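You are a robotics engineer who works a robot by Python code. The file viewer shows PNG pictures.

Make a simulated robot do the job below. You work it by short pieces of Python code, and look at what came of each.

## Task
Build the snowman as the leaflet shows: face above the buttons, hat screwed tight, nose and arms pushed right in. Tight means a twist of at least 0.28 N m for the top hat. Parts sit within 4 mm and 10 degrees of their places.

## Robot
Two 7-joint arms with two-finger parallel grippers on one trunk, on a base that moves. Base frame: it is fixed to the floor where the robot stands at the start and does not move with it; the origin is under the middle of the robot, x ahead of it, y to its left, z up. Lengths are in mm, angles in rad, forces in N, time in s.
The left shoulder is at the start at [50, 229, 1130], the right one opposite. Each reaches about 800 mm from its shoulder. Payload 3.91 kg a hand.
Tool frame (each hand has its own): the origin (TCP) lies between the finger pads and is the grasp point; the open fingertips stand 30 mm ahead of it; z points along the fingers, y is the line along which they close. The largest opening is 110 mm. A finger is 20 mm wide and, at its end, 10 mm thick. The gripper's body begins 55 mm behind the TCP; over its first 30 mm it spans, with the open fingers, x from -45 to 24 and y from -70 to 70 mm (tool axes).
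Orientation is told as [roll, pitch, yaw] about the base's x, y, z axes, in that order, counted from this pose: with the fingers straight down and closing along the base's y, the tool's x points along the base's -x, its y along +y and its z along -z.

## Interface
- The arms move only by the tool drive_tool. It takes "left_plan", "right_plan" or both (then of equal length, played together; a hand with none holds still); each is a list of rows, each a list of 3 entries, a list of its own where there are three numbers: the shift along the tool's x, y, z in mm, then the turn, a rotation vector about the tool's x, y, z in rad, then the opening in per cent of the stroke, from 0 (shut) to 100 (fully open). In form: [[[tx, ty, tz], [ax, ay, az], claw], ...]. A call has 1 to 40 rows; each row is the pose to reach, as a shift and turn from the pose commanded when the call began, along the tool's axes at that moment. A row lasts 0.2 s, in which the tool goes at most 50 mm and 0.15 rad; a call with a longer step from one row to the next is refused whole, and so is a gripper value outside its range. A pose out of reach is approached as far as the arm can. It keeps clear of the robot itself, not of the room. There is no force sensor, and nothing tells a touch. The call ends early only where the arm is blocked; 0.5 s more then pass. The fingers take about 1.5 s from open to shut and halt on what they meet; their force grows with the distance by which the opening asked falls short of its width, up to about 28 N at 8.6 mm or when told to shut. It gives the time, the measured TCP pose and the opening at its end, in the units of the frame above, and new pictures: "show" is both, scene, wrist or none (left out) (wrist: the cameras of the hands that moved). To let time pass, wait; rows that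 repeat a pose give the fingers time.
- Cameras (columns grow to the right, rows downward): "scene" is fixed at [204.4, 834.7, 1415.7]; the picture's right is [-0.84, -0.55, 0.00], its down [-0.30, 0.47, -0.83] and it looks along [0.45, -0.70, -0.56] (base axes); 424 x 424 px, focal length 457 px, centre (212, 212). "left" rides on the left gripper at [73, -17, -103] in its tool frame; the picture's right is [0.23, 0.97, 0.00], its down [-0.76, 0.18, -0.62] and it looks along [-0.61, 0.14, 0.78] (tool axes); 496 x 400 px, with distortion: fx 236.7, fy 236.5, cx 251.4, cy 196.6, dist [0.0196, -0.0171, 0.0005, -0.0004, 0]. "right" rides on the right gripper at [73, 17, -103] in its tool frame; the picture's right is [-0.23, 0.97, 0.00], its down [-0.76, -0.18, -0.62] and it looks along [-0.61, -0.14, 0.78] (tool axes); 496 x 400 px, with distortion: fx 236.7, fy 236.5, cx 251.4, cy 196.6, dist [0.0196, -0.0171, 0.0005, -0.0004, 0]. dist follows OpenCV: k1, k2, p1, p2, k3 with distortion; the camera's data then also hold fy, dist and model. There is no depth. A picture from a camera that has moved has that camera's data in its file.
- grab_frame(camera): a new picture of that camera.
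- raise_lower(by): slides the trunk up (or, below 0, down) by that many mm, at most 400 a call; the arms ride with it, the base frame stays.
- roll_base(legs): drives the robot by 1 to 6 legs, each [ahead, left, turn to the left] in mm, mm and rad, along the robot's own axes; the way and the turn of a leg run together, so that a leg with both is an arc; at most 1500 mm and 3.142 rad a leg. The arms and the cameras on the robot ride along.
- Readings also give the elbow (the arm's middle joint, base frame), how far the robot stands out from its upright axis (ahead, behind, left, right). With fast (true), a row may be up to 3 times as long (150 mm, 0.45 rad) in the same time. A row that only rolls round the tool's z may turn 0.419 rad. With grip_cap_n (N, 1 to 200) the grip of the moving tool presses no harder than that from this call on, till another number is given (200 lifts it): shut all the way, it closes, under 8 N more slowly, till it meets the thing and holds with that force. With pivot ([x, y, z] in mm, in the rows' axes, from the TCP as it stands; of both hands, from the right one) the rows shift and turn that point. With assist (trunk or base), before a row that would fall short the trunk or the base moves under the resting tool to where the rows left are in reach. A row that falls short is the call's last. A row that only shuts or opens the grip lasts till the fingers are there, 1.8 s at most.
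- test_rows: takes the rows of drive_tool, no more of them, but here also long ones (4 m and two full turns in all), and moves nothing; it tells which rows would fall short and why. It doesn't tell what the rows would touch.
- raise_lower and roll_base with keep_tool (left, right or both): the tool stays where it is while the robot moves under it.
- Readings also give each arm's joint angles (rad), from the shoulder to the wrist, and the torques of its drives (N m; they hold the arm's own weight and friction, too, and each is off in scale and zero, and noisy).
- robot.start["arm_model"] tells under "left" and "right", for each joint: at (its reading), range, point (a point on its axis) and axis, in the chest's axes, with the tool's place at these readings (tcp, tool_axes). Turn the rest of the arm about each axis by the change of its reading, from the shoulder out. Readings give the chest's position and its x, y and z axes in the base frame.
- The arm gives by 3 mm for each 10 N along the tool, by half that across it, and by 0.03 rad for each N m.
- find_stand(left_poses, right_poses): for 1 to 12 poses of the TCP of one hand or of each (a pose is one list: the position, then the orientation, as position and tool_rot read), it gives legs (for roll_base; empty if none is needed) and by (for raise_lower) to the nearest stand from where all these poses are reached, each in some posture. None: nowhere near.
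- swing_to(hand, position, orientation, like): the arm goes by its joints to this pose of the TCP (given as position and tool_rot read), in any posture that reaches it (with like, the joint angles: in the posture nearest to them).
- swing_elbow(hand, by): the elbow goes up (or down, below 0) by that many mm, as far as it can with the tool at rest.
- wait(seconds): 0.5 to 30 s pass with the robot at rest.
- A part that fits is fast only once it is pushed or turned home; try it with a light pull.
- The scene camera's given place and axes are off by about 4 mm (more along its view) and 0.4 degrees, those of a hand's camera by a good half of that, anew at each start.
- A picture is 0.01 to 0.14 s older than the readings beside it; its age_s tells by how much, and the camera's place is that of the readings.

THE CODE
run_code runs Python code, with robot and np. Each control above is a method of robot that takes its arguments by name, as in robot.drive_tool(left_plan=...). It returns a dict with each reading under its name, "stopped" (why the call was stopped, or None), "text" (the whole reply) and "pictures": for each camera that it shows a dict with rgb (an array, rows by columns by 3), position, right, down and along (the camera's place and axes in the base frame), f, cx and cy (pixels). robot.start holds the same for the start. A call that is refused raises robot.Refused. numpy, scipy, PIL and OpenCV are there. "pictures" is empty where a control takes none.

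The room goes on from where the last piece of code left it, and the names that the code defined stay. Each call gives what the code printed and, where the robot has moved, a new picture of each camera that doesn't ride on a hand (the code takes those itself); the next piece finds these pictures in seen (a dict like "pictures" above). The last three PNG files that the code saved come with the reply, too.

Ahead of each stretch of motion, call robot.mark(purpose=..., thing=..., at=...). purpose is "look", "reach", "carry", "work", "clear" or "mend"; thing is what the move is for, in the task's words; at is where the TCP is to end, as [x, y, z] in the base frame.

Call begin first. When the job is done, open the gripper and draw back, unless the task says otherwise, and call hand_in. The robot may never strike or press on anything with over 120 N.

Request:
begin()

```text
The code runs in /workdir/runs/start0.
t: 0.0
left_position: [435.5, 255.2, 1057.3]
left_tool_rot: [-0.001, 0.0, 0.003]
left_finger_gap: 110.1
left_joint angles: [1.702, 0.948, -1.36, 1.826, -1.41, 1.857, -2.231]
left_joint torques: [13.45, 0.19, 6.13, -1.66, -0.05, -0.08, -0.18]
left_elbow: [246.8, 469.5, 1160.6]
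right_position: [409.6, -83.5, 1102.5]
right_tool_rot: [-0.001, -0.003, 0.002]
right_finger_gap: 110.0
right_joint angles: [1.7, 0.454, -1.199, 1.758, -1.363, 1.963, -1.775]
right_joint torques: [14.19, 1.73, 5.42, -1.48, -0.08, 0.2, -0.04]
right_elbow: [334.0, -348.6, 1174.6]
trunk travel left (down, up): [-350.0, 153.0]
robot x, y, heading: [0.4, -0.6, 0.002]
stands out: [484.0, 295.0, 536.0, 414.0]
chest position: [-0.4, -0.2, 1129.7]
chest axes: [[1.0, 0.0, 0.0], [0.0, 1.0, 0.0], [0.0, 0.0, 1.0]]
at 0 s; pictures: scene
```

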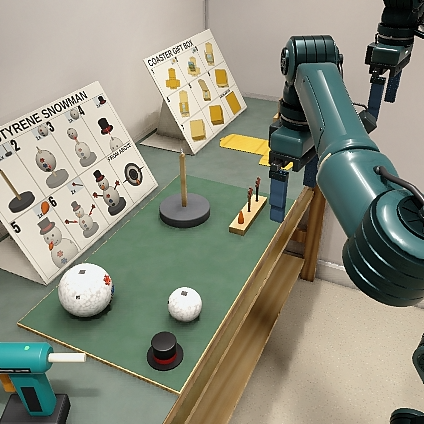

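```python
from PIL import Image
import cv2
print(robot.start.keys())
print(robot.start['arm_model'])
def save(p,name,scale=2):
    im=Image.fromarray(p['rgb'])
    im=im.resize((im.width*scale,im.height*scale),Image.LANCZOS); im.save(name)
P0={}
for c in ['scene','left','right']:
    r=robot.grab_frame(camera=c)
    p=r['pictures'][c]; P0[c]=p
    print({k:v for k,v in p.items() if k!='rgb'})
    save(p,c+'.png',3 if c=='scene' else 2)
print(r.keys())
```

```text
dict_keys(['stopped', 'text', 't', 'left_position', 'left_tool_rot', 'left_finger_gap', 'left_joint angles', 'left_joint torques', 'left_elbow', 'right_position', 'right_tool_rot', 'right_finger_gap', 'right_joint angles', 'right_joint torques', 'right_elbow', 'trunk travel left (down, up)', 'robot x, y, heading', 'stands out', 'chest position', 'chest axes', 'pictures', 'arm_model'])
{'left': {'at': [1.70187, 0.94841, -1.35961, 1.82614, -1.41075, 1.85651, -2.23071], 'range': [[-1.15192, 2.96706], [-0.40143, 2.56563], [-2.56563, 2.56563], [0.03491, 2.51327], [-2.86234, 2.86234], [-2.00713, 2.00713], [-3.00197, 3.00197]], 'point': [[50.0, 164.6, 0.0], [50.0, 229.0, 0.0], [103.8, 304.6, 7.1], [244.4, 469.5, 29.9], [316.0, 409.6, 60.0], [436.3, 255.3, 117.6], [436.3, 255.2, 62.6]], 'axis': [[0.0, -1.0, 0.0], [-0.1308, 0.0, 0.9914], [-0.578, -0.8125, -0.0762], [0.2967, -0.1222, -0.9471], [-0.5895, 0.7568, -0.2823], [0.789, 0.6144, -0.0003], [0.0, 0.0006, 1.0]], 'slides': [False, False, False, False, False, False, False], 'tcp': [436.3, 255.1, -72.4], 'tool_axes': [[-1.0, -0.0017, 0.0], [-0.0017, 1.0, -0.0006], [0.0, -0.0006, -1.0]]}, 'right': {'at': [1.70013, 0.45466, -1.19974, 1.75824, -1.36275, 1.96437, -1.77448], 'range': [[-1.15192, 2.96706], [-0.40143, 2.56563], [-2.56563, 2.56563], [0.03491, 2.51327], [-2.86234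, 2.86234], [-2.00713, 2.00713], [-3.00197, 3.00197]], 'point': [[50.0, -164.6, 0.0], [50.0, -229.0, 0.0], [132.9, -269.8, 10.8], [333.4, -348.4, 44.2], [370.1, -267.1, 84.8], [408.3, -82.6, 163.0], [408.3, -82.6, 108.0]], 'axis': [[0.0, -1.0, 0.0], [0.129, 0.0, -0.9916], [0.8909, -0.4392, 0.1159], [-0.2781, -0.3257, 0.9037], [0.1868, 0.9045, 0.3835], [-0.9793, 0.2023, 0.0001], [0.0, 0.0001, -1.0]], 'slides': [False, False, False, False, False, False, False], 'tcp': [408.3, -82.6, -27.0], 'tool_axes': [[-1.0, 0.0001, 0.0], [0.0001, 1.0, 0.0001], [0.0, 0.0001, -1.0]]}}
{'position': array([ 204.4,  834.7, 1415.7]), 'right': array([-0.8384, -0.5451,  0.    ]), 'down': array([-0.303 ,  0.4659, -0.8313]), 'along': array([ 0.4532, -0.697 , -0.5558]), 'f': 456.8, 'cx': 212.0, 'cy': 212.0, 'age_s': 0.026}
{'position': array([ 363.1,  239.8, 1162.1]), 'right': array([-0.2289,  0.9735,  0.0011]), 'down': array([0.7618, 0.1784, 0.6228]), 'along': array([ 0.6061,  0.1434, -0.7824]), 'f': 236.7, 'cx': 251.4, 'cy': 196.6, 'fy': 236.5, 'dist': array([ 0.0196, -0.0171,  0.0005, -0.0004,  0.    ]), 'model': 'radial', 'age_s': 0.019}
{'position': array([ 336.9,  -64.7, 1204.9]), 'right': array([2.275e-01, 9.738e-01, 7.000e-04]), 'down': array([ 0.7609, -0.1781,  0.624 ]), 'along': array([ 0.6077, -0.1414, -0.7815]), 'f': 236.7, 'cx': 251.4, 'cy': 196.6, 'fy': 236.5, 'dist': array([ 0.0196, -0.0171,  0.0005, -0.0004,  0.    ]), 'model': 'radial', 'age_s': 0.03}
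dict_keys(['stopped', 'text', 'taken', 'pictures'])
at 0 s; pictures: scene.png, left.png, right.png
```

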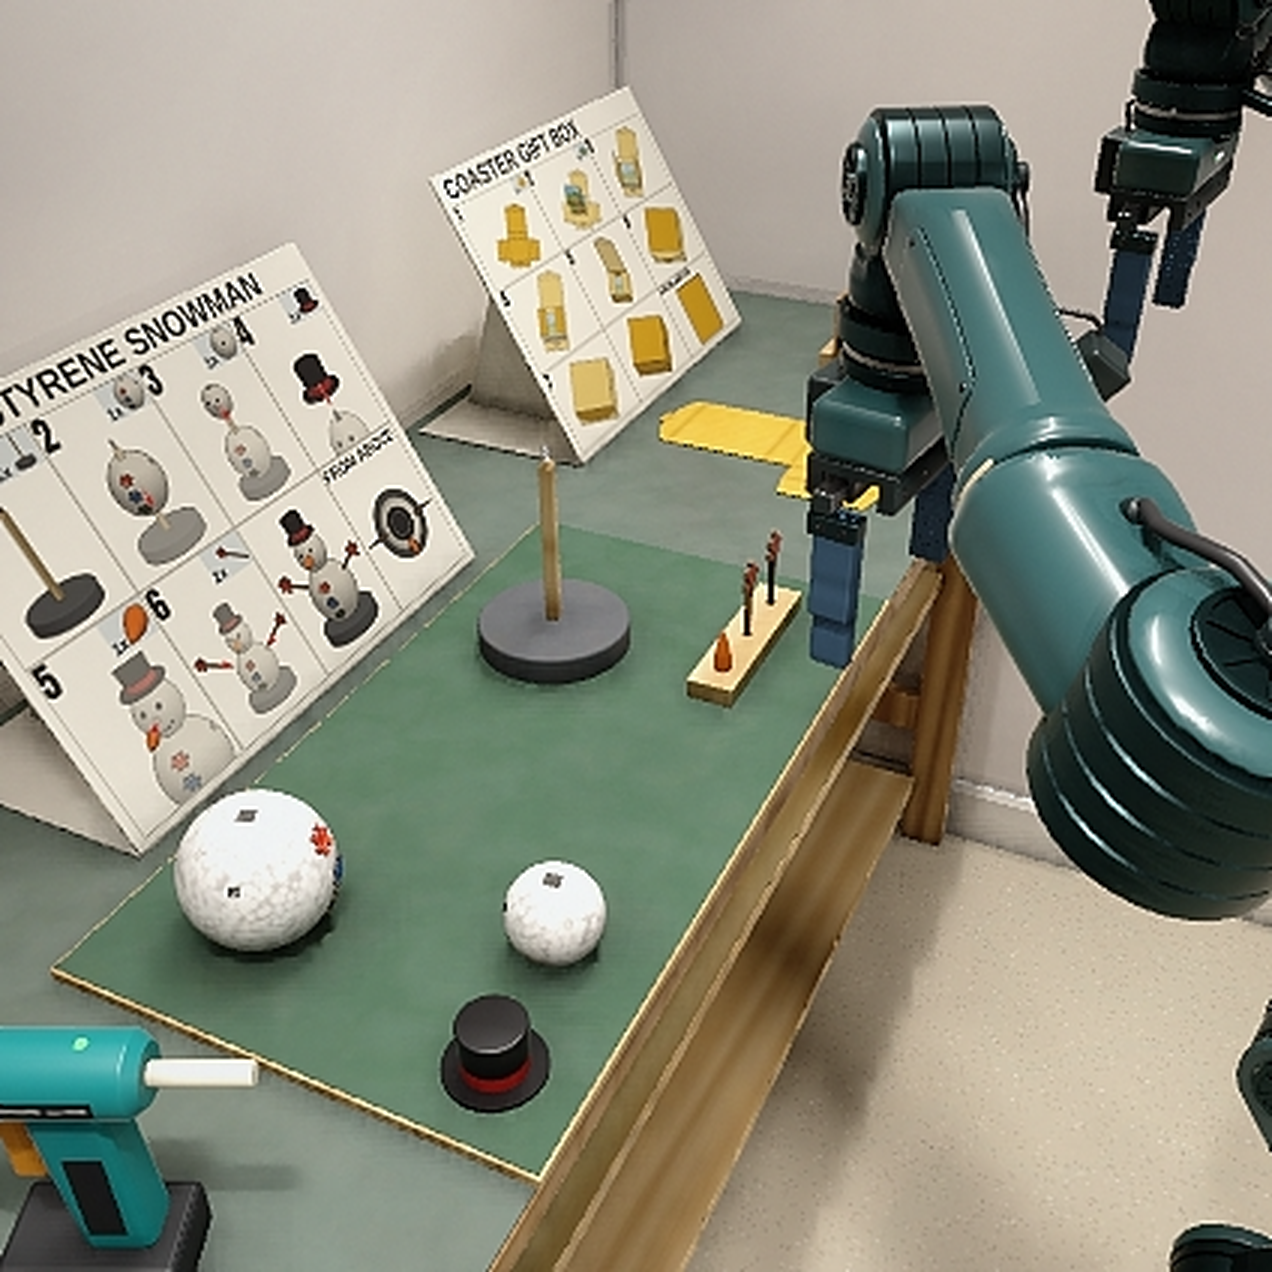

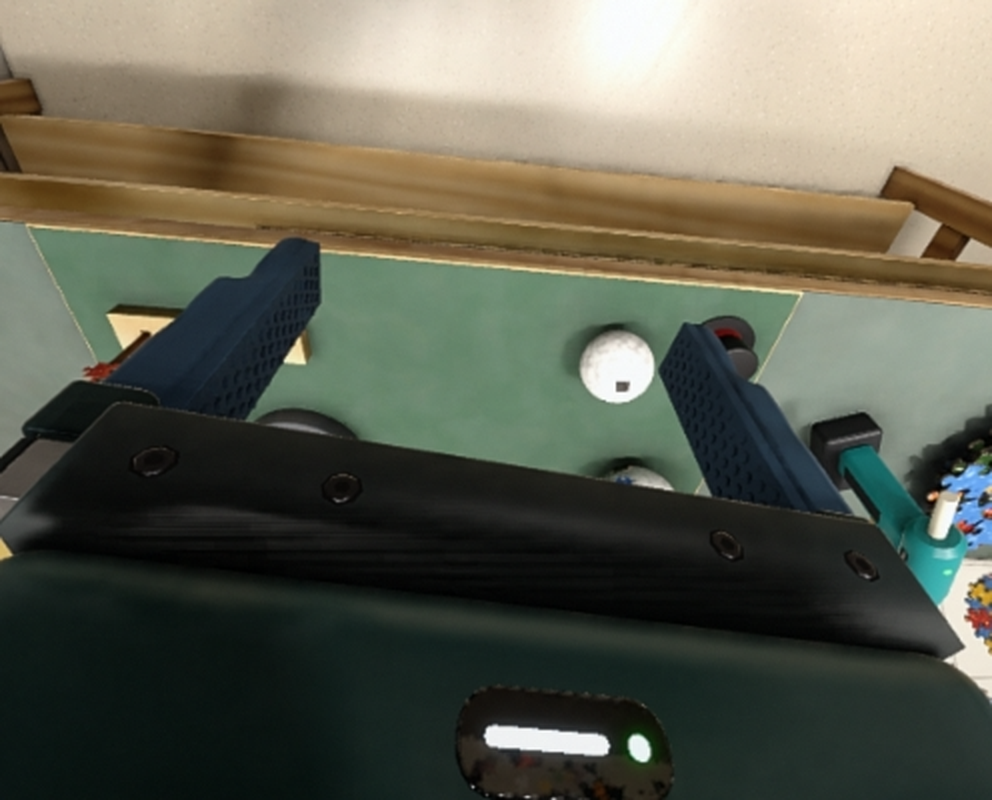

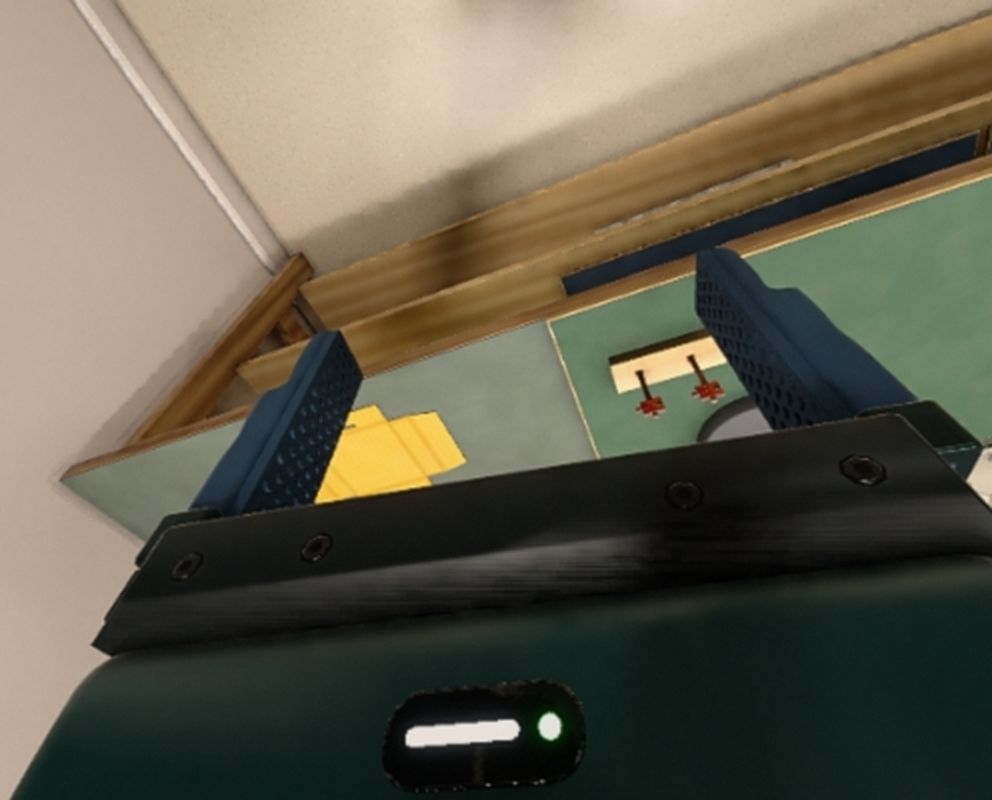

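```python
def crop(p,box,name,scale=6):
    im=Image.fromarray(p['rgb']).crop(box)
    im=im.resize((im.width*scale,im.height*scale),Image.BICUBIC); im.save(name)
s=P0['scene']
# rectify leaflet
src=np.float32([[297,243],[474,560],[140,853],[-150,445]])/3
crop(s,(0,75,165,290),'a.png',6)
crop(s,(45,240,215,385),'b.png',7)
crop(s,(150,135,285,245),'c.png',9)
```

```text
at 0 s; pictures: a.png, b.png, c.png
```

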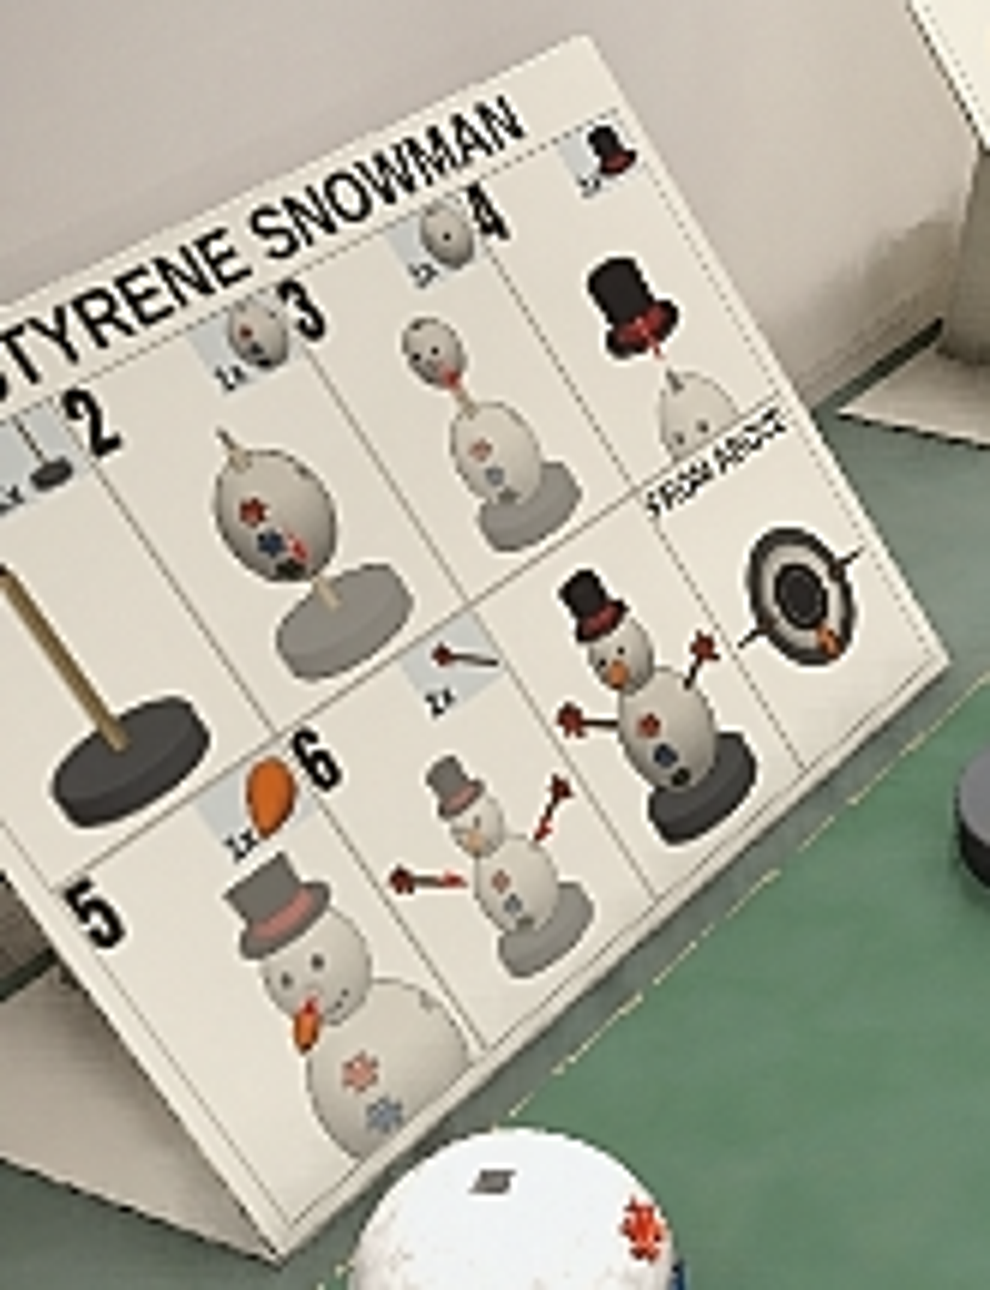

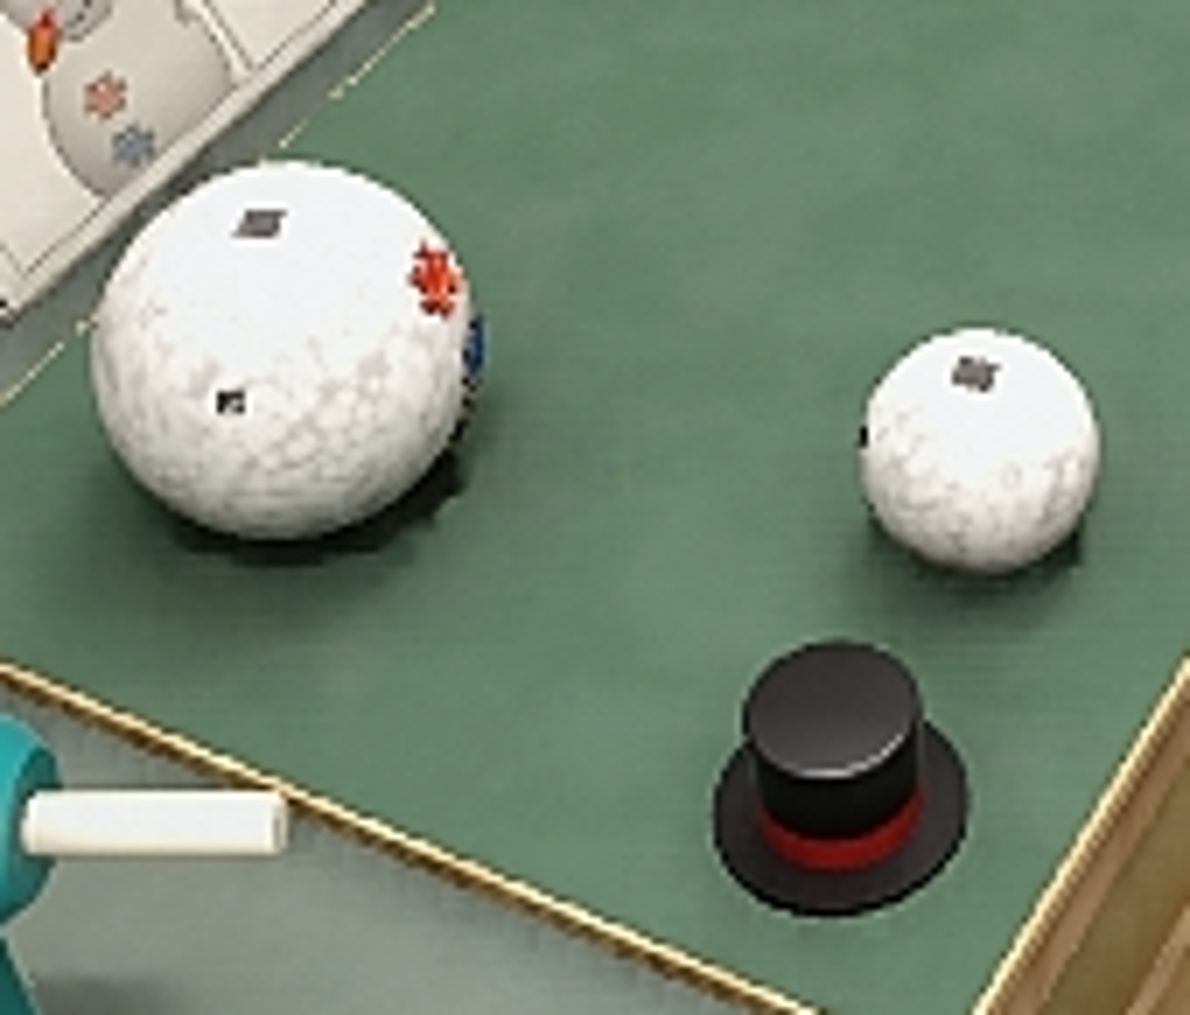

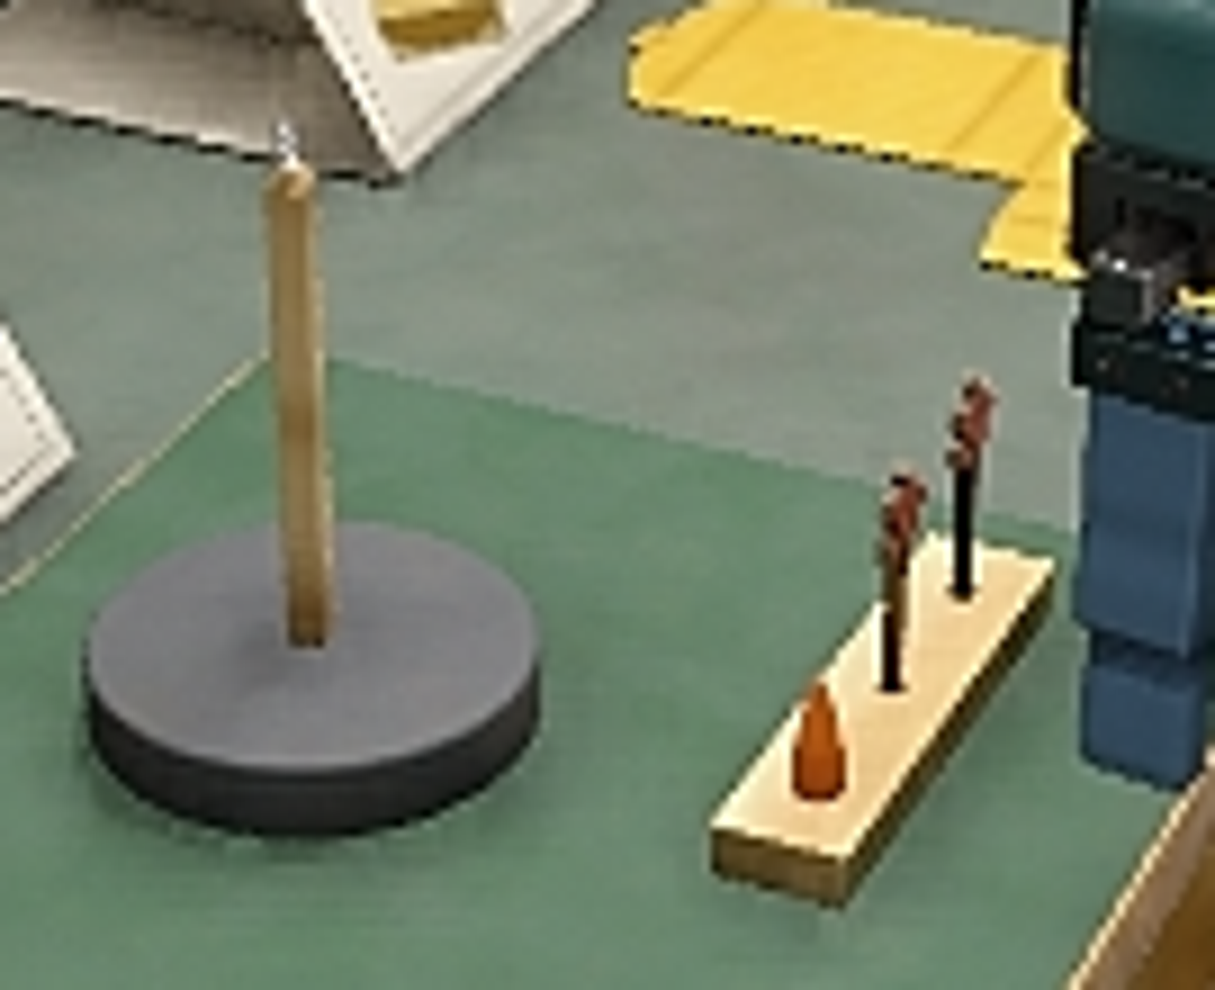

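```python
from scipy.spatial.transform import Rotation as Rot
from scipy.optimize import least_squares
np.set_printoptions(precision=2,suppress=True,linewidth=150)
def camR(p):
    M=np.stack([p['right'],p['down'],p['along']],1).astype(float)
    U,S,Vt=np.linalg.svd(M); return U@Vt
def Kd(p):
    K=np.array([[p['f'],0,p['cx']],[0,p.get('fy',p['f']),p['cy']],[0,0,1.]])
    return K,np.array(p.get('dist',np.zeros(5)),float)
# pixel coords: continuous, with (0,0) the picture's corner (pixel centre at +0.5)
def ray(p,uv):
    K,d=Kd(p)
    n=cv2.undistortPoints(np.array([[uv]],float),K,d)[0,0]
    v=camR(p)@np.array([n[0],n[1],1.]); return np.array(p['position'],float),v/np.linalg.norm(v)
def proj(p,X):
    K,d=Kd(p); X=np.atleast_2d(np.array(X,float))
    Xc=(X-p['position'])@camR(p)
    uv,_=cv2.projectPoints(Xc,np.zeros(3),np.zeros(3),K,d); return uv[:,0].squeeze()
def tri(*obs):
    A=np.zeros((3,3));b=np.zeros(3);rs=[]
    for p,uv in obs:
        o,v=ray(p,uv);M=np.eye(3)-np.outer(v,v);A+=M;b+=M@o;rs.append((o,M))
    X=np.linalg.solve(A,b)
    return X,[round(float(np.linalg.norm(M@(X-o))),1) for o,M in rs]
def onz(p,uv,z):
    o,v=ray(p,uv);return o+v*(z-o[2])/v[2]
S,L,R_=P0['scene'],P0['left'],P0['right']
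print('mat corner',tri((S,(539/3,1180/3)),(L,(802/2,293/2))))
print('mat corner2',tri((R_,(548/2,321/2)),(L,(26/2,224/2))))
print('head',tri((S,(45+980/7,240+450/7)),(L,(617/2,366/2))))
print('head hole',tri((S,(45+976/7,240+374/7)),(L,(622.5/2,386/2))))
print('arm far',tri((S,(150+962/9,135+597/9)),(R_,(641/2,373/2)),(L,(146/2,334/2))))
print('arm near',tri((S,(150+891/9,135+688/9)),(R_,(691/2,358/2))))
print('arm far top',tri((S,(150+972/9,135+420/9)),(R_,(651/2,406/2))))
print('arm near top',tri((S,(150+900/9,135+515/9)),(R_,(708/2,391/2))))
```

```text
mat corner (array([474.54, 512.6 , 813.77]), [3.3, 3.3])
mat corner2 (array([562.54, -74.08, 812.86]), [3.4, 3.4])
head (array([557.  , 382.33, 843.57]), [3.1, 3.1])
head hole (array([557.58, 382.02, 869.19]), [3.4, 3.4])
arm far (array([623.08,   4.95, 833.7 ]), [7.2, 6.9, 2.7])
arm near (array([617.12,  50.34, 833.02]), [6.3, 6.3])
arm far top (array([622.07,   0.91, 885.97]), [4.9, 4.9])
arm near top (array([616.97,  49.09, 883.99]), [5.5, 5.5])
at 0 s; pictures: none, as the robot has not moved
```

```python
z0=813
print('corners',[onz(S,np.array(u)/3,z0) for u in [(539,1180),(52,969),(537,523)]])
def ball(p,uv,rpx,z0):
    o,v=ray(p,uv); 
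    cosang=v@camR(p)[:,2]
    a=rpx/p['f']*cosang   # tangential radius
    d=(o[2]-z0)/(-v[2]+a)
    return o+v*d,a*d
print('body',ball(S,(45+283/7,240+350/7),190/7,z0))
print('head',ball(S,(45+980/7,240+450/7),120/7,z0))
print('hat brim',onz(S,(45+841/7,240+808/7),z0+2),[onz(S,(45+a/7,240+b/7),z0+2) for a,b in [(713,820),(969,795)]])
for h in (25,30,35,40): print('hat top',h,onz(S,(45+833/7,240+708/7),z0+h),[onz(S,(45+a/7,240+b/7),z0+h) for a,b in [(744,712),(922,703)]])
for h in (18,20,22,25):
    print('base top',h,onz(S,(150+312/9,135+640/9),z0+h),[onz(S,(150+a/9,135+b/9),z0+h) for a,b in [(85,660),(540,630),(310,770)]])
print('base bottom front',onz(S,(150+313/9,135+835/9),z0))
for h in (140,150,160,170,180): print('pole top',h,onz(S,(150+290/9,135+178/9),z0+h),onz(S,(150+286/9,135+130/9),z0+h))
for h in (12,15,18):
  print('rack',h,[onz(S,(150+a/9,135+b/9),z0+h) for a,b in [(712,826),(845,855),(1055,560),(930,535)]])
print([onz(S,(150+a/9,135+b/9),z0) for a,b in [(712,875),(840,908)]])
print('nose',onz(S,(150+819/9,135+785/9),z0+15),'arms',onz(S,(150+891/9,135+688/9),z0+15),onz(S,(150+962/9,135+597/9),z0+15))
print('leaflet',[onz(S,np.array(u)/3,z0-5) for u in [(140,853),(474,560)]])
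```

```text
corners [array([471.28, 512.58, 813.  ]), array([790.41, 555.18, 813.  ]), array([870.78, -26.26, 813.  ])]
body (array([708.85, 463.47, 860.3 ]), np.float64(47.29843311894097))
head (array([553.95, 382.93, 842.71]), np.float64(29.711714410773347))
hat brim [530.95 470.84 815.  ] [array([553.46, 489.5 , 815.  ]), array([508.43, 451.82, 815.  ])]
hat top 25 [537.23 463.62 838.  ] [array([553.54, 475.61, 838.  ]), array([521.05, 451.38, 838.  ])]
hat top 30 [534.34 466.84 843.  ] [array([550.51, 478.71, 843.  ]), array([518.3, 454.7, 843. ])]
hat top 35 [531.46 470.05 848.  ] [array([547.49, 481.82, 848.  ]), array([515.56, 458.01, 848.  ])]
hat top 40 [528.58 473.26 853.  ] [array([544.47, 484.93, 853.  ]), array([512.82, 461.33, 853.  ])]
base top 18 [748.52 115.59 831.  ] [array([792.23, 155.35, 831.  ]), array([701.28,  79.14, 831.  ]), array([714.1 , 164.03, 831.  ])]
base top 20 [746.66 118.05 833.  ] [array([790.22, 157.68, 833.  ]), array([699.58,  81.73, 833.  ]), array([712.36, 166.32, 833.  ])]
base top 22 [744.8  120.51 835.  ] [array([788.21, 160.  , 835.  ]), array([697.88,  84.31, 835.  ]), array([710.61, 168.62, 835.  ])]
base top 25 [742.01 124.2  838.  ] [array([785.2 , 163.49, 838.  ]), array([695.33,  88.19, 838.  ]), array([708.  , 172.06, 838.  ])]
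base bottom front [712.4  166.11 813.  ]
pole top 140 [763.53  97.27 953.  ] [780.37  75.94 953.  ]
pole top 150 [751.45 113.21 963.  ] [767.92  92.34 963.  ]
pole top 160 [739.36 129.15 973.  ] [755.47 108.73 973.  ]
pole top 170 [727.28 145.09 983.  ] [743.03 125.13 983.  ]
pole top 180 [715.2  161.02 993.  ] [730.58 141.53 993.  ]
rack 12 [array([622.03, 122.71, 825.  ]), array([588.51, 115.4 , 825.  ]), array([608.28, -34.17, 825.  ]), array([643.  , -27.06, 825.  ])]
rack 15 [array([619.91, 126.32, 828.  ]), array([586.56, 119.05, 828.  ]), array([606.23, -29.76, 828.  ]), array([640.77, -22.68, 828.  ])]
rack 18 [array([617.79, 129.94, 831.  ]), array([584.6 , 122.71, 831.  ]), array([604.18, -25.35, 831.  ]), array([638.55, -18.31, 831.  ])]
[array([619.72, 126.04, 813.  ]), array([586.4 , 120.62, 813.  ])]
nose [606.68  96.83 828.  ] arms [612.92  48.98 828.  ] [618.42   0.41 828.  ]
leaflet [array([830.84, 458.2 , 808.  ]), array([882.92,  49.71, 808.  ])]
at 0 s; pictures: none, as the robot has not moved
```

```python
def line_tri(pa,a1,a2,pb,b1,b2):
    oa,v1=ray(pa,a1);_,v2=ray(pa,a2);na=np.cross(v1,v2);na/=np.linalg.norm(na)
    out=[]
    for b in (b1,b2):
        ob,w=ray(pb,b); t=((oa-ob)@na)/(w@na); out.append(ob+t*w)
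    return out
# shelf front top edge
print('shelf',line_tri(S,(912/3,772/3),(700/3,1235/3),L,(30/2,116/2),(910/2,204/2)))
print('leg foot',onz(S,(940/3,843/3),0),onz(R_,(300/2,255/2),0),onz(L,(896/2,167/2),0),onz(L,(30/2,80/2),0))
print('apron',line_tri(S,(930/3,610/3),(555/3,1265/3),L,(30/2,176/2),(900/2,257/2)))
print('edge',line_tri(S,(925/3,565/3),(500/3,1265/3),L,(260/2,226/2),(900/2,291/2)))
def onsph(p,uv,c,r):
    o,v=ray(p,uv); b=(c-o)@v; d=r*r-np.sum((c-o)**2)+b*b
    X=o+v*(b-np.sqrt(max(d,0))); q=X-c
    return X,round(np.degrees(np.arctan2(q[1],q[0])),1),round(np.degrees(np.arcsin(q[2]/np.linalg.norm(q))),1)
cb=np.array([708.85,463.47,860.3]);ch=np.array([553.95,382.93,842.71])
for n,(a,b) in dict(top=(260,223),armhole=(231,402),red=(436,280),blue=(474,345),black=(462,420),c1=(234,237),c2=(277,237),c3=(287,210),c4=(246,210)).items():
    print(n,onsph(S,(45+a/7,240+b/7),cb,47.3))
for n,(a,b) in dict(top=(976,374),eye=(863,436)).items():
    print(n,onsph(S,(45+a/7,240+b/7),ch,29.7))
crop(L,(280,150,390,255),'a.png',9)
crop(R_,(295,155,400,230),'b.png',9)
crop(S,(170,140,200,215),'c.png',14)
```

```text
shelf [array([ 1056.97, -1443.64,  -903.04]), array([  174.87, -1380.32,  3001.13])]
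leg foot [ 664.47 -718.48    0.  ] [ 698.57 -696.18    0.  ] [ 419.76 1171.66    0.  ] [ 680.32 -685.32    0.  ]
apron [array([ 317.35,  325.93, 1263.23]), array([411.48, 463.56, 924.93])]
edge [array([470.  , 142.01, 926.54]), array([435.53, 505.31, 897.42])]
top (array([703.07, 466.73, 907.13]), np.float64(150.5), np.float64(81.9))
armhole (array([685.51, 497.75, 883.04]), np.float64(124.2), np.float64(28.7))
red (array([674.31, 441.19, 883.71]), np.float64(-147.2), np.float64(29.7))
blue (array([670.11, 436.33, 860.45]), np.float64(-145.0), np.float64(0.2))
black (array([669.68, 444.39, 841.53]), np.float64(-154.0), np.float64(-23.3))
c1 (array([705.21, 473.18, 906.45]), np.float64(110.6), np.float64(77.3))
c2 (array([697.09, 467.24, 905.96]), np.float64(162.2), np.float64(74.9))
c3 (array([701.4 , 459.65, 906.85]), np.float64(-152.8), np.float64(79.8))
c4 (array([708.97, 465.54, 907.55]), np.float64(86.6), np.float64(87.5))
top (array([551.66, 386.09, 872.15]), np.float64(125.9), np.float64(82.4))
eye (array([575.6 , 401.4 , 851.19]), np.float64(40.5), np.float64(16.6))
at 0 s; pictures: a.png, b.png, c.png
```

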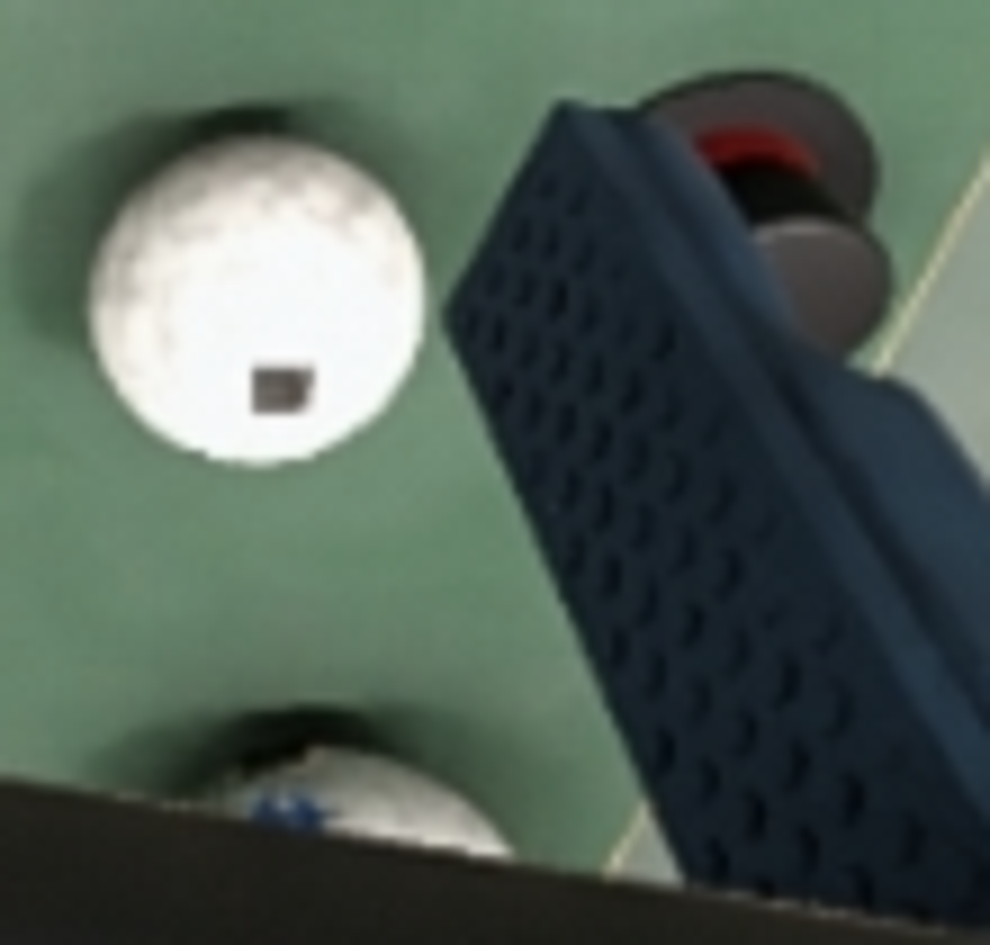

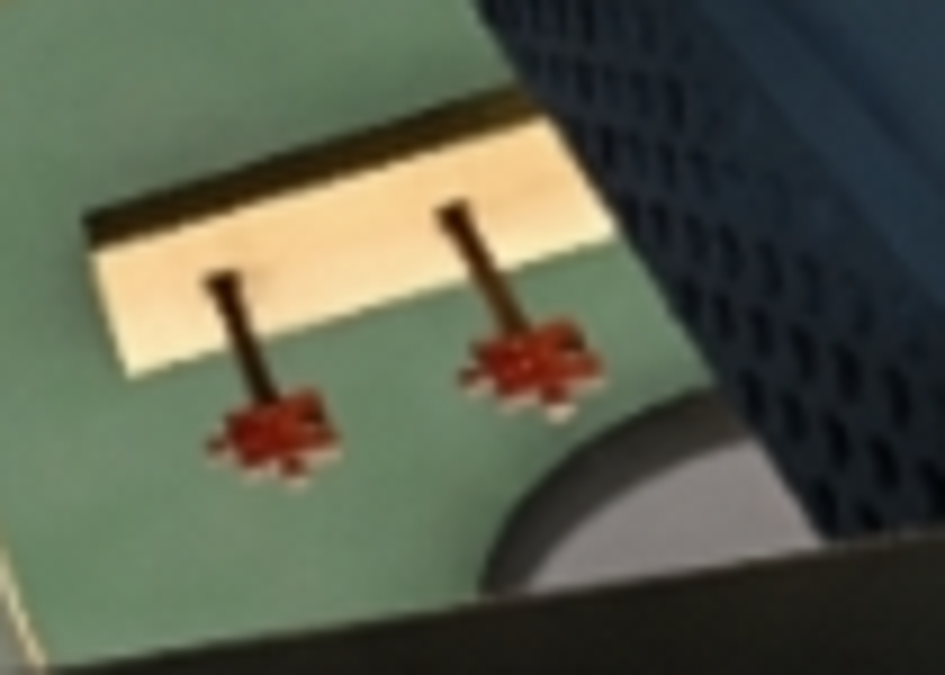

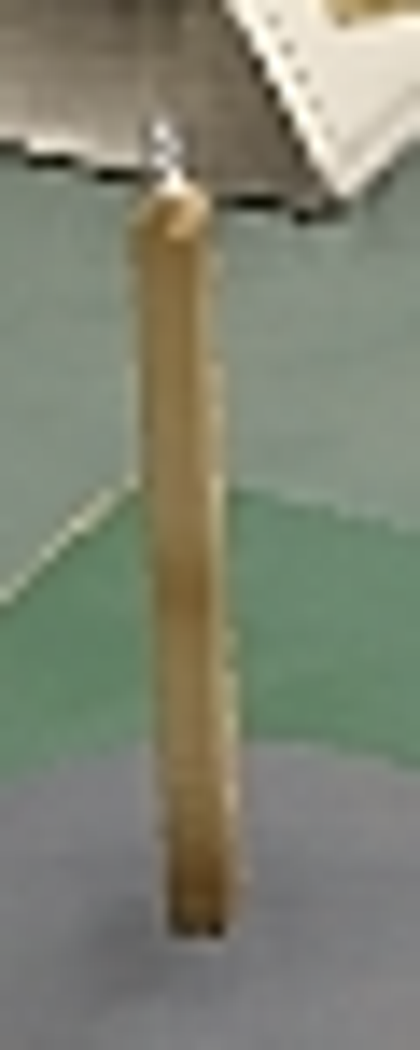

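```python
AM=robot.start['arm_model']
R0=np.diag([-1.,1,-1])
def rpy2R(r): return Rot.from_euler('xyz',r).as_matrix()@R0
def R2rpy(R): return Rot.from_matrix(R@R0.T).as_euler('xyz')
def Rz(a): return Rot.from_euler('z',a,degrees=True).as_matrix()
def ori(az,th,roll=0):
    a,t=np.radians([az,th])
    z=np.array([np.sin(t)*np.cos(a),np.sin(t)*np.sin(a),-np.cos(t)])
    x=np.array([np.cos(t)*np.cos(a),np.cos(t)*np.sin(a),np.sin(t)])
    return np.stack([x,np.cross(z,x),z],1)@Rz(roll)
def fk(h,q):
    m=AM[h];R=np.eye(3);t=np.zeros(3);pts=[]
    for i in range(7):
        ax=np.array(m['axis'][i]);ax=ax/np.linalg.norm(ax);p=np.array(m['point'][i])
        pts.append(R@p+t)
        Ri=Rot.from_rotvec(ax*(q[i]-m['at'][i])).as_matrix()
        t=R@(p-Ri@p)+t;R=R@Ri
    return R@np.array(m['tcp'])+t,R@np.array(m['tool_axes']).T,pts
def ik(h,p,R,q0,w=0.5):
    rg=np.array(AM[h]['range'])
    def f(q):
        a,B,_=fk(h,q)
        return np.r_[a-p,200*Rot.from_matrix(B@R.T).as_rotvec(),w*(q-q0)]
    r=least_squares(f,np.clip(q0,rg[:,0]+.03,rg[:,1]-.03),bounds=(rg[:,0]+.02,rg[:,1]-.02))
    return r.x,np.linalg.norm(r.fun[:6])
def chk(h,poses,du,dv,q=None):
    q=np.array(AM[h]['at']) if q is None else np.array(q)
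    for n,p,R in poses:
        pc=np.array(p,float)-[du,dv,1130]
        q,e=ik(h,pc,R,q)
        print(f'{n:12s} err {e:5.1f} q',q,'elbow',fk(h,q)[2][3]+[du,dv,1130])
LP=[('mid',(640,300,1020),ori(-70,10)),('body',(760,347,866),ori(24,50)),('above',(746,5,1050),ori(0,50)),('down',(746,5,886),ori(0,50)),
('head',(605,296,857),ori(-75,0)),('headup',(700,100,1040),ori(0,0)),('headput',(756,5,965),ori(90,0)),('hat',(595,385,850),ori(140,0)),('hat1',(756,5,1020),ori(130,0)),('hat2',(756,5,1020),ori(0,0)),('hat3',(756,5,1020),ori(-170,0)),
('nose',(615,5,860),ori(0,0)),('nose in',(695,5,948),ori(0,90)),('arm',(613,-43,900),ori(-90,0)),('arm in',(756,105,935),ori(-90,60))]
chk('left',LP,170,-80)
RP=[('mid',(580,-160,1000),ori(130,0)),('arm',(613,-92,900),ori(90,0)),('arm in',(756,-95,935),ori(90,60)),('steady',(756,-10,885),ori(70,70))]
chk('right',RP,170,-80)
print(onz(S,(1175/3,1260/3),300),onz(S,(1175/3,1260/3),150),onz(S,(1240/3,1080/3),600))
print(onz(R_,(250,0),300),onz(L,(250,0),300))
```

```text
mid          err   0.0 q [ 1.64  1.19 -1.41  1.6  -1.41  1.67 -0.79] elbow [ 352.33  429.85 1141.73]
body         err   0.0 q [ 0.92  1.07 -1.14  1.6  -2.69  0.98  1.23] elbow [ 357.2   411.47 1036.15]
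above        err   0.0 q [ 1.36  0.47 -1.18  1.81 -2.51  1.57  1.14] elbow [ 500.34  272.7  1078.68]
down         err   0.0 q [ 1.09  0.49 -1.36  1.74 -2.82  1.31  1.29] elbow [ 472.87  277.23 1002.96]
head         err   0.0 q [ 1.07  1.2  -1.21  1.76 -1.76  1.49 -0.78] elbow [ 337.65  431.03 1073.96]
headup       err   0.0 q [ 1.53  0.54 -1.17  1.4  -1.68  1.93  0.83] elbow [ 494.98  293.54 1125.47]
headput      err   0.0 q [ 1.43  0.19 -1.18  0.99 -1.89  1.8   2.31] elbow [ 526.03  189.01 1094.39]
hat          err   0.0 q [ 1.08  1.33 -1.26  1.61 -1.69  1.41  2.72] elbow [ 304.93  445.34 1091.37]
hat1         err   0.0 q [ 1.86  0.19 -1.89  0.95 -1.19  1.54  2.98] elbow [ 516.89  187.32 1213.14]
hat2         err   0.0 q [ 1.81  0.2  -1.76  0.95 -1.3   1.59  0.73] elbow [ 520.15  191.17 1198.25]
hat3         err   0.0 q [ 1.76  0.21 -1.65  0.95 -1.4   1.64 -2.22] elbow [ 522.55  192.96 1185.28]
nose         err   0.0 q [ 1.4   0.5  -1.61  1.72 -1.74  1.48  1.23] elbow [ 497.6   279.98 1081.95]
nose in      err  24.2 q [ 1.91  0.   -2.55  1.97 -2.84  1.68  2.61] elbow [ 517.51  138.07 1218.84]
arm          err   0.0 q [ 1.6   0.36 -1.73  1.67 -1.56  1.42 -0.26] elbow [ 517.45  238.61 1134.69]
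arm in       err   0.0 q [ 1.16  0.65 -1.07  0.97 -0.94  1.37 -1.44] elbow [ 460.    322.36 1035.79]
mid          err   0.0 q [ 1.53  0.5  -1.32  1.87 -1.54  1.8  -0.9 ] elbow [ 500.7  -441.96 1122.36]
arm          err   0.0 q [ 1.36  0.28 -1.44  1.61 -1.77  1.65 -0.26] elbow [ 517.25 -376.22 1069.57]
arm in       err   0.0 q [ 1.05  0.31 -0.85  1.05 -1.34  1.24 -1.16] elbow [ 487.03 -388.42  992.46]
steady       err   0.0 q [ 0.82  0.2  -0.87  1.21 -1.59  0.7  -0.91] elbow [ 454.08 -356.68  931.35]
[187.04  -0.26 300.  ] [ 184.7  -112.51  150.  ] [190.06  57.4  600.  ]
[320.55 -64.28 300.  ] [347.64 233.31 300.  ]
at 0 s; pictures: none, as the robot has not moved
```

```python
LOG=[]
def pose(r,h): return np.array(r[h+'_position'],float),rpy2R(r[h+'_tool_rot'])
PIC={}
def snap(name,r,cams=('left','right','scene')):
    for c in cams:
        p=robot.grab_frame(camera=c)['pictures'][c]
        if c!='scene':
            p['tcp'],p['R']=pose(r,c); p['gap']=r[c+'_finger_gap']; p['q']=np.array(r[c+'_joint angles'])
        p['cam']=c; p['r']={k:v for k,v in r.items() if k not in('pictures','text')}
        PIC[name+c[0].upper()]=p
for c in ('left','right'):
    p=P0[c];p['tcp'],p['R']=pose(robot.start,c);p['gap']=110;p['cam']=c;p['r']={k:v for k,v in robot.start.items() if k not in('pictures','text')};PIC['0'+c[0].upper()]=p
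S['cam']='scene';PIC['0S']=S
robot.mark(purpose='reach',thing='snowman body (big ball)',at=[568,263,1057])
r=robot.roll_base(legs=[[170.5,-67.4,0.148]])
print(r['text'])
snap('1',r)
save(PIC['1L'],'left.png');save(PIC['1R'],'right.png')
for k in ['0L','1L','0R','1R']:
    p=PIC[k];print(k,p['R'].T@(p['position']-p['tcp']),np.round(p['R'].T@camR(p),4).tolist())
```

```text
t: 1.8
left_position: [569.8, 256.9, 1057.5]
left_tool_rot: [-0.001, 0.001, 0.142]
left_finger_gap: 110.1
left_joint angles: [1.702, 0.948, -1.36, 1.826, -1.41, 1.857, -2.231]
left_joint torques: [13.33, -0.15, 6.35, -1.44, -0.02, -0.12, -0.12]
left_elbow: [349.6, 443.4, 1160.8]
right_position: [589.2, -80.8, 1103.3]
right_tool_rot: [0.0, 0.0, 0.14]
right_finger_gap: 110.0
right_joint angles: [1.7, 0.454, -1.199, 1.758, -1.363, 1.963, -1.775]
right_joint torques: [14.36, 2.11, 5.61, -1.54, -0.06, 0.26, -0.02]
right_elbow: [554.8, -357.6, 1174.3]
trunk travel left (down, up): [-350.0, 153.0]
robot x, y, heading: [171.6, -56.8, 0.144]
stands out: [484.0, 295.0, 536.0, 414.0]
chest position: [173.9, -57.0, 1130.4]
chest axes: [[0.99, 0.1413, -0.0003], [-0.1413, 0.99, 0.0002], [0.0003, -0.0001, 1.0]]
0L [  72.45  -15.29 -104.78] [[0.226, -0.7623, -0.6065], [0.9741, 0.1755, 0.1424], [-0.0021, -0.623, 0.7822]]
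1L [  73.53  -14.86 -102.51] [[0.2293, -0.7618, -0.6059], [0.9734, 0.179, 0.1433], [-0.0006, -0.6226, 0.7825]]
0R [  72.35   18.84 -102.64] [[-0.2294, -0.7624, -0.6051], [0.9733, -0.1803, -0.1418], [-0.001, -0.6215, 0.7834]]
1R [  72.4    17.98 -102.1 ] [[-0.2252, -0.7614, -0.6079], [0.9743, -0.176, -0.1404], [-0.0001, -0.6239, 0.7815]]
at 2 s; pictures: scene, left.png, right.png
```

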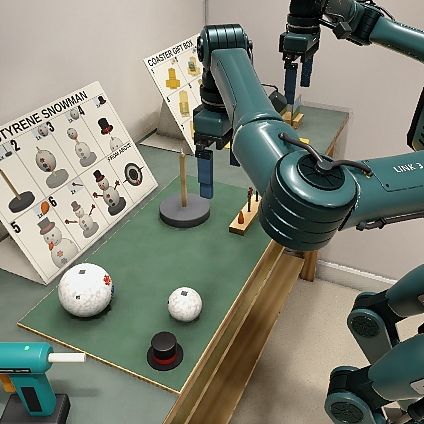

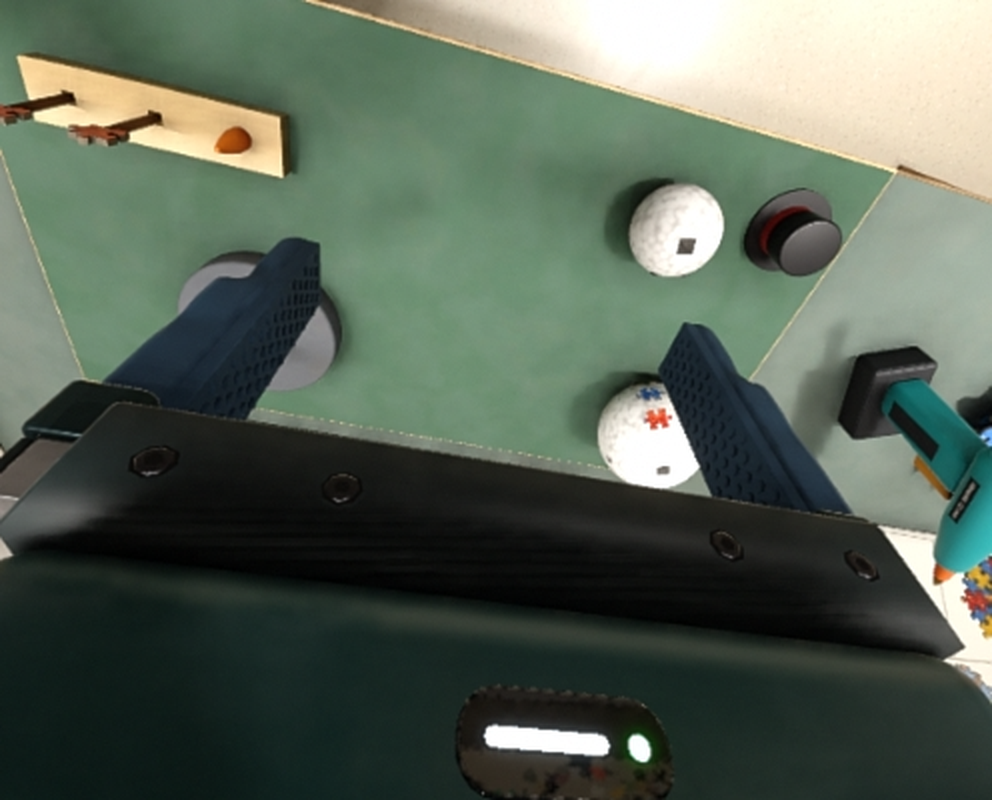

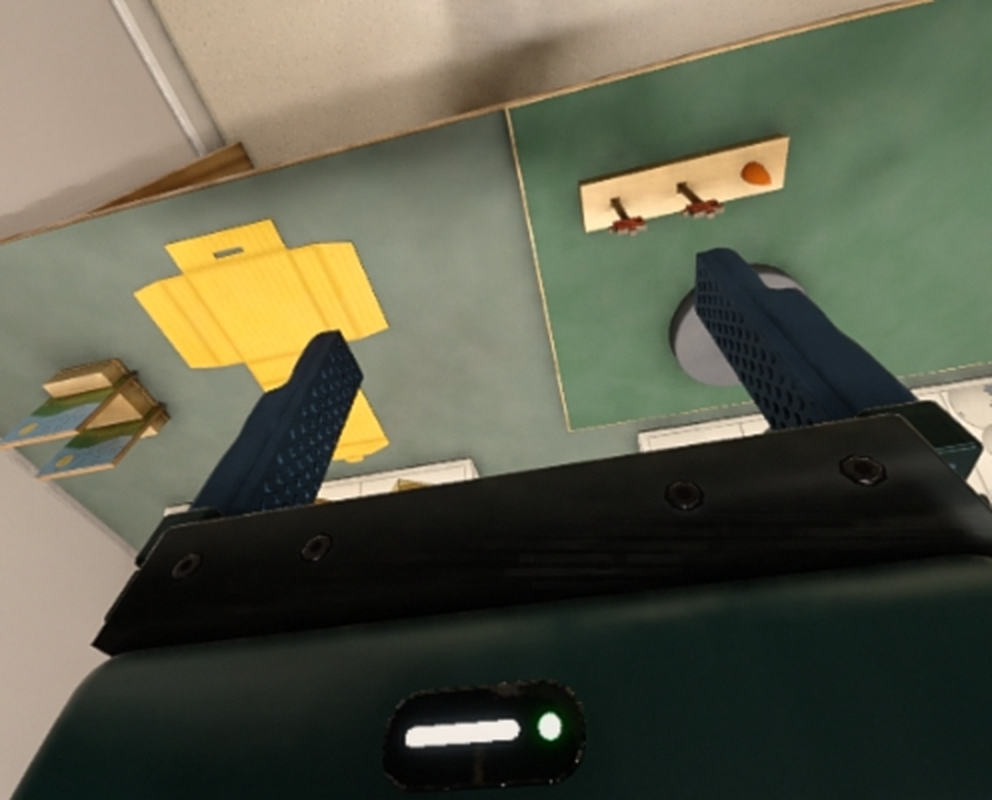

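```python
for h in 'LR':
    a,b=PIC['0'+h],PIC['1'+h]
    dR=camR(b)@camR(a).T
    print(h,a['position'],b['position'],Rot.from_matrix(dR).as_rotvec()*1000,b['position']-dR@a['position'])
    dR=b['R']@a['R'].T
    print('  tcp',Rot.from_matrix(dR).as_rotvec()*1000,b['tcp']-dR@a['tcp'])
r2=robot.grab_frame(camera='left');print(r2['text'])
crop(PIC['1L'],(290,80,430,255),'a.png',7)
crop(PIC['1L'],(0,15,180,205),'b.png',6)
crop(PIC['1R'],(275,55,410,200),'c.png',8)
```

```text
L [ 363.1  239.8 1162.1] [ 499.2  231.9 1160.1] [ -1.59   1.   142.43] [172.79 -58.93  -1.23]
  tcp [ -0.07   1.   139.  ] [172.81 -56.33   0.64]
R [ 336.9  -64.7 1204.9] [ 515.   -73.1 1205.4] [ -0.54   0.12 142.33] [172.23 -57.5    0.52]
  tcp [  0.79   3.07 138.  ] [168.58 -53.81   2.12]
taken
at 2 s; pictures: a.png, b.png, c.png
```

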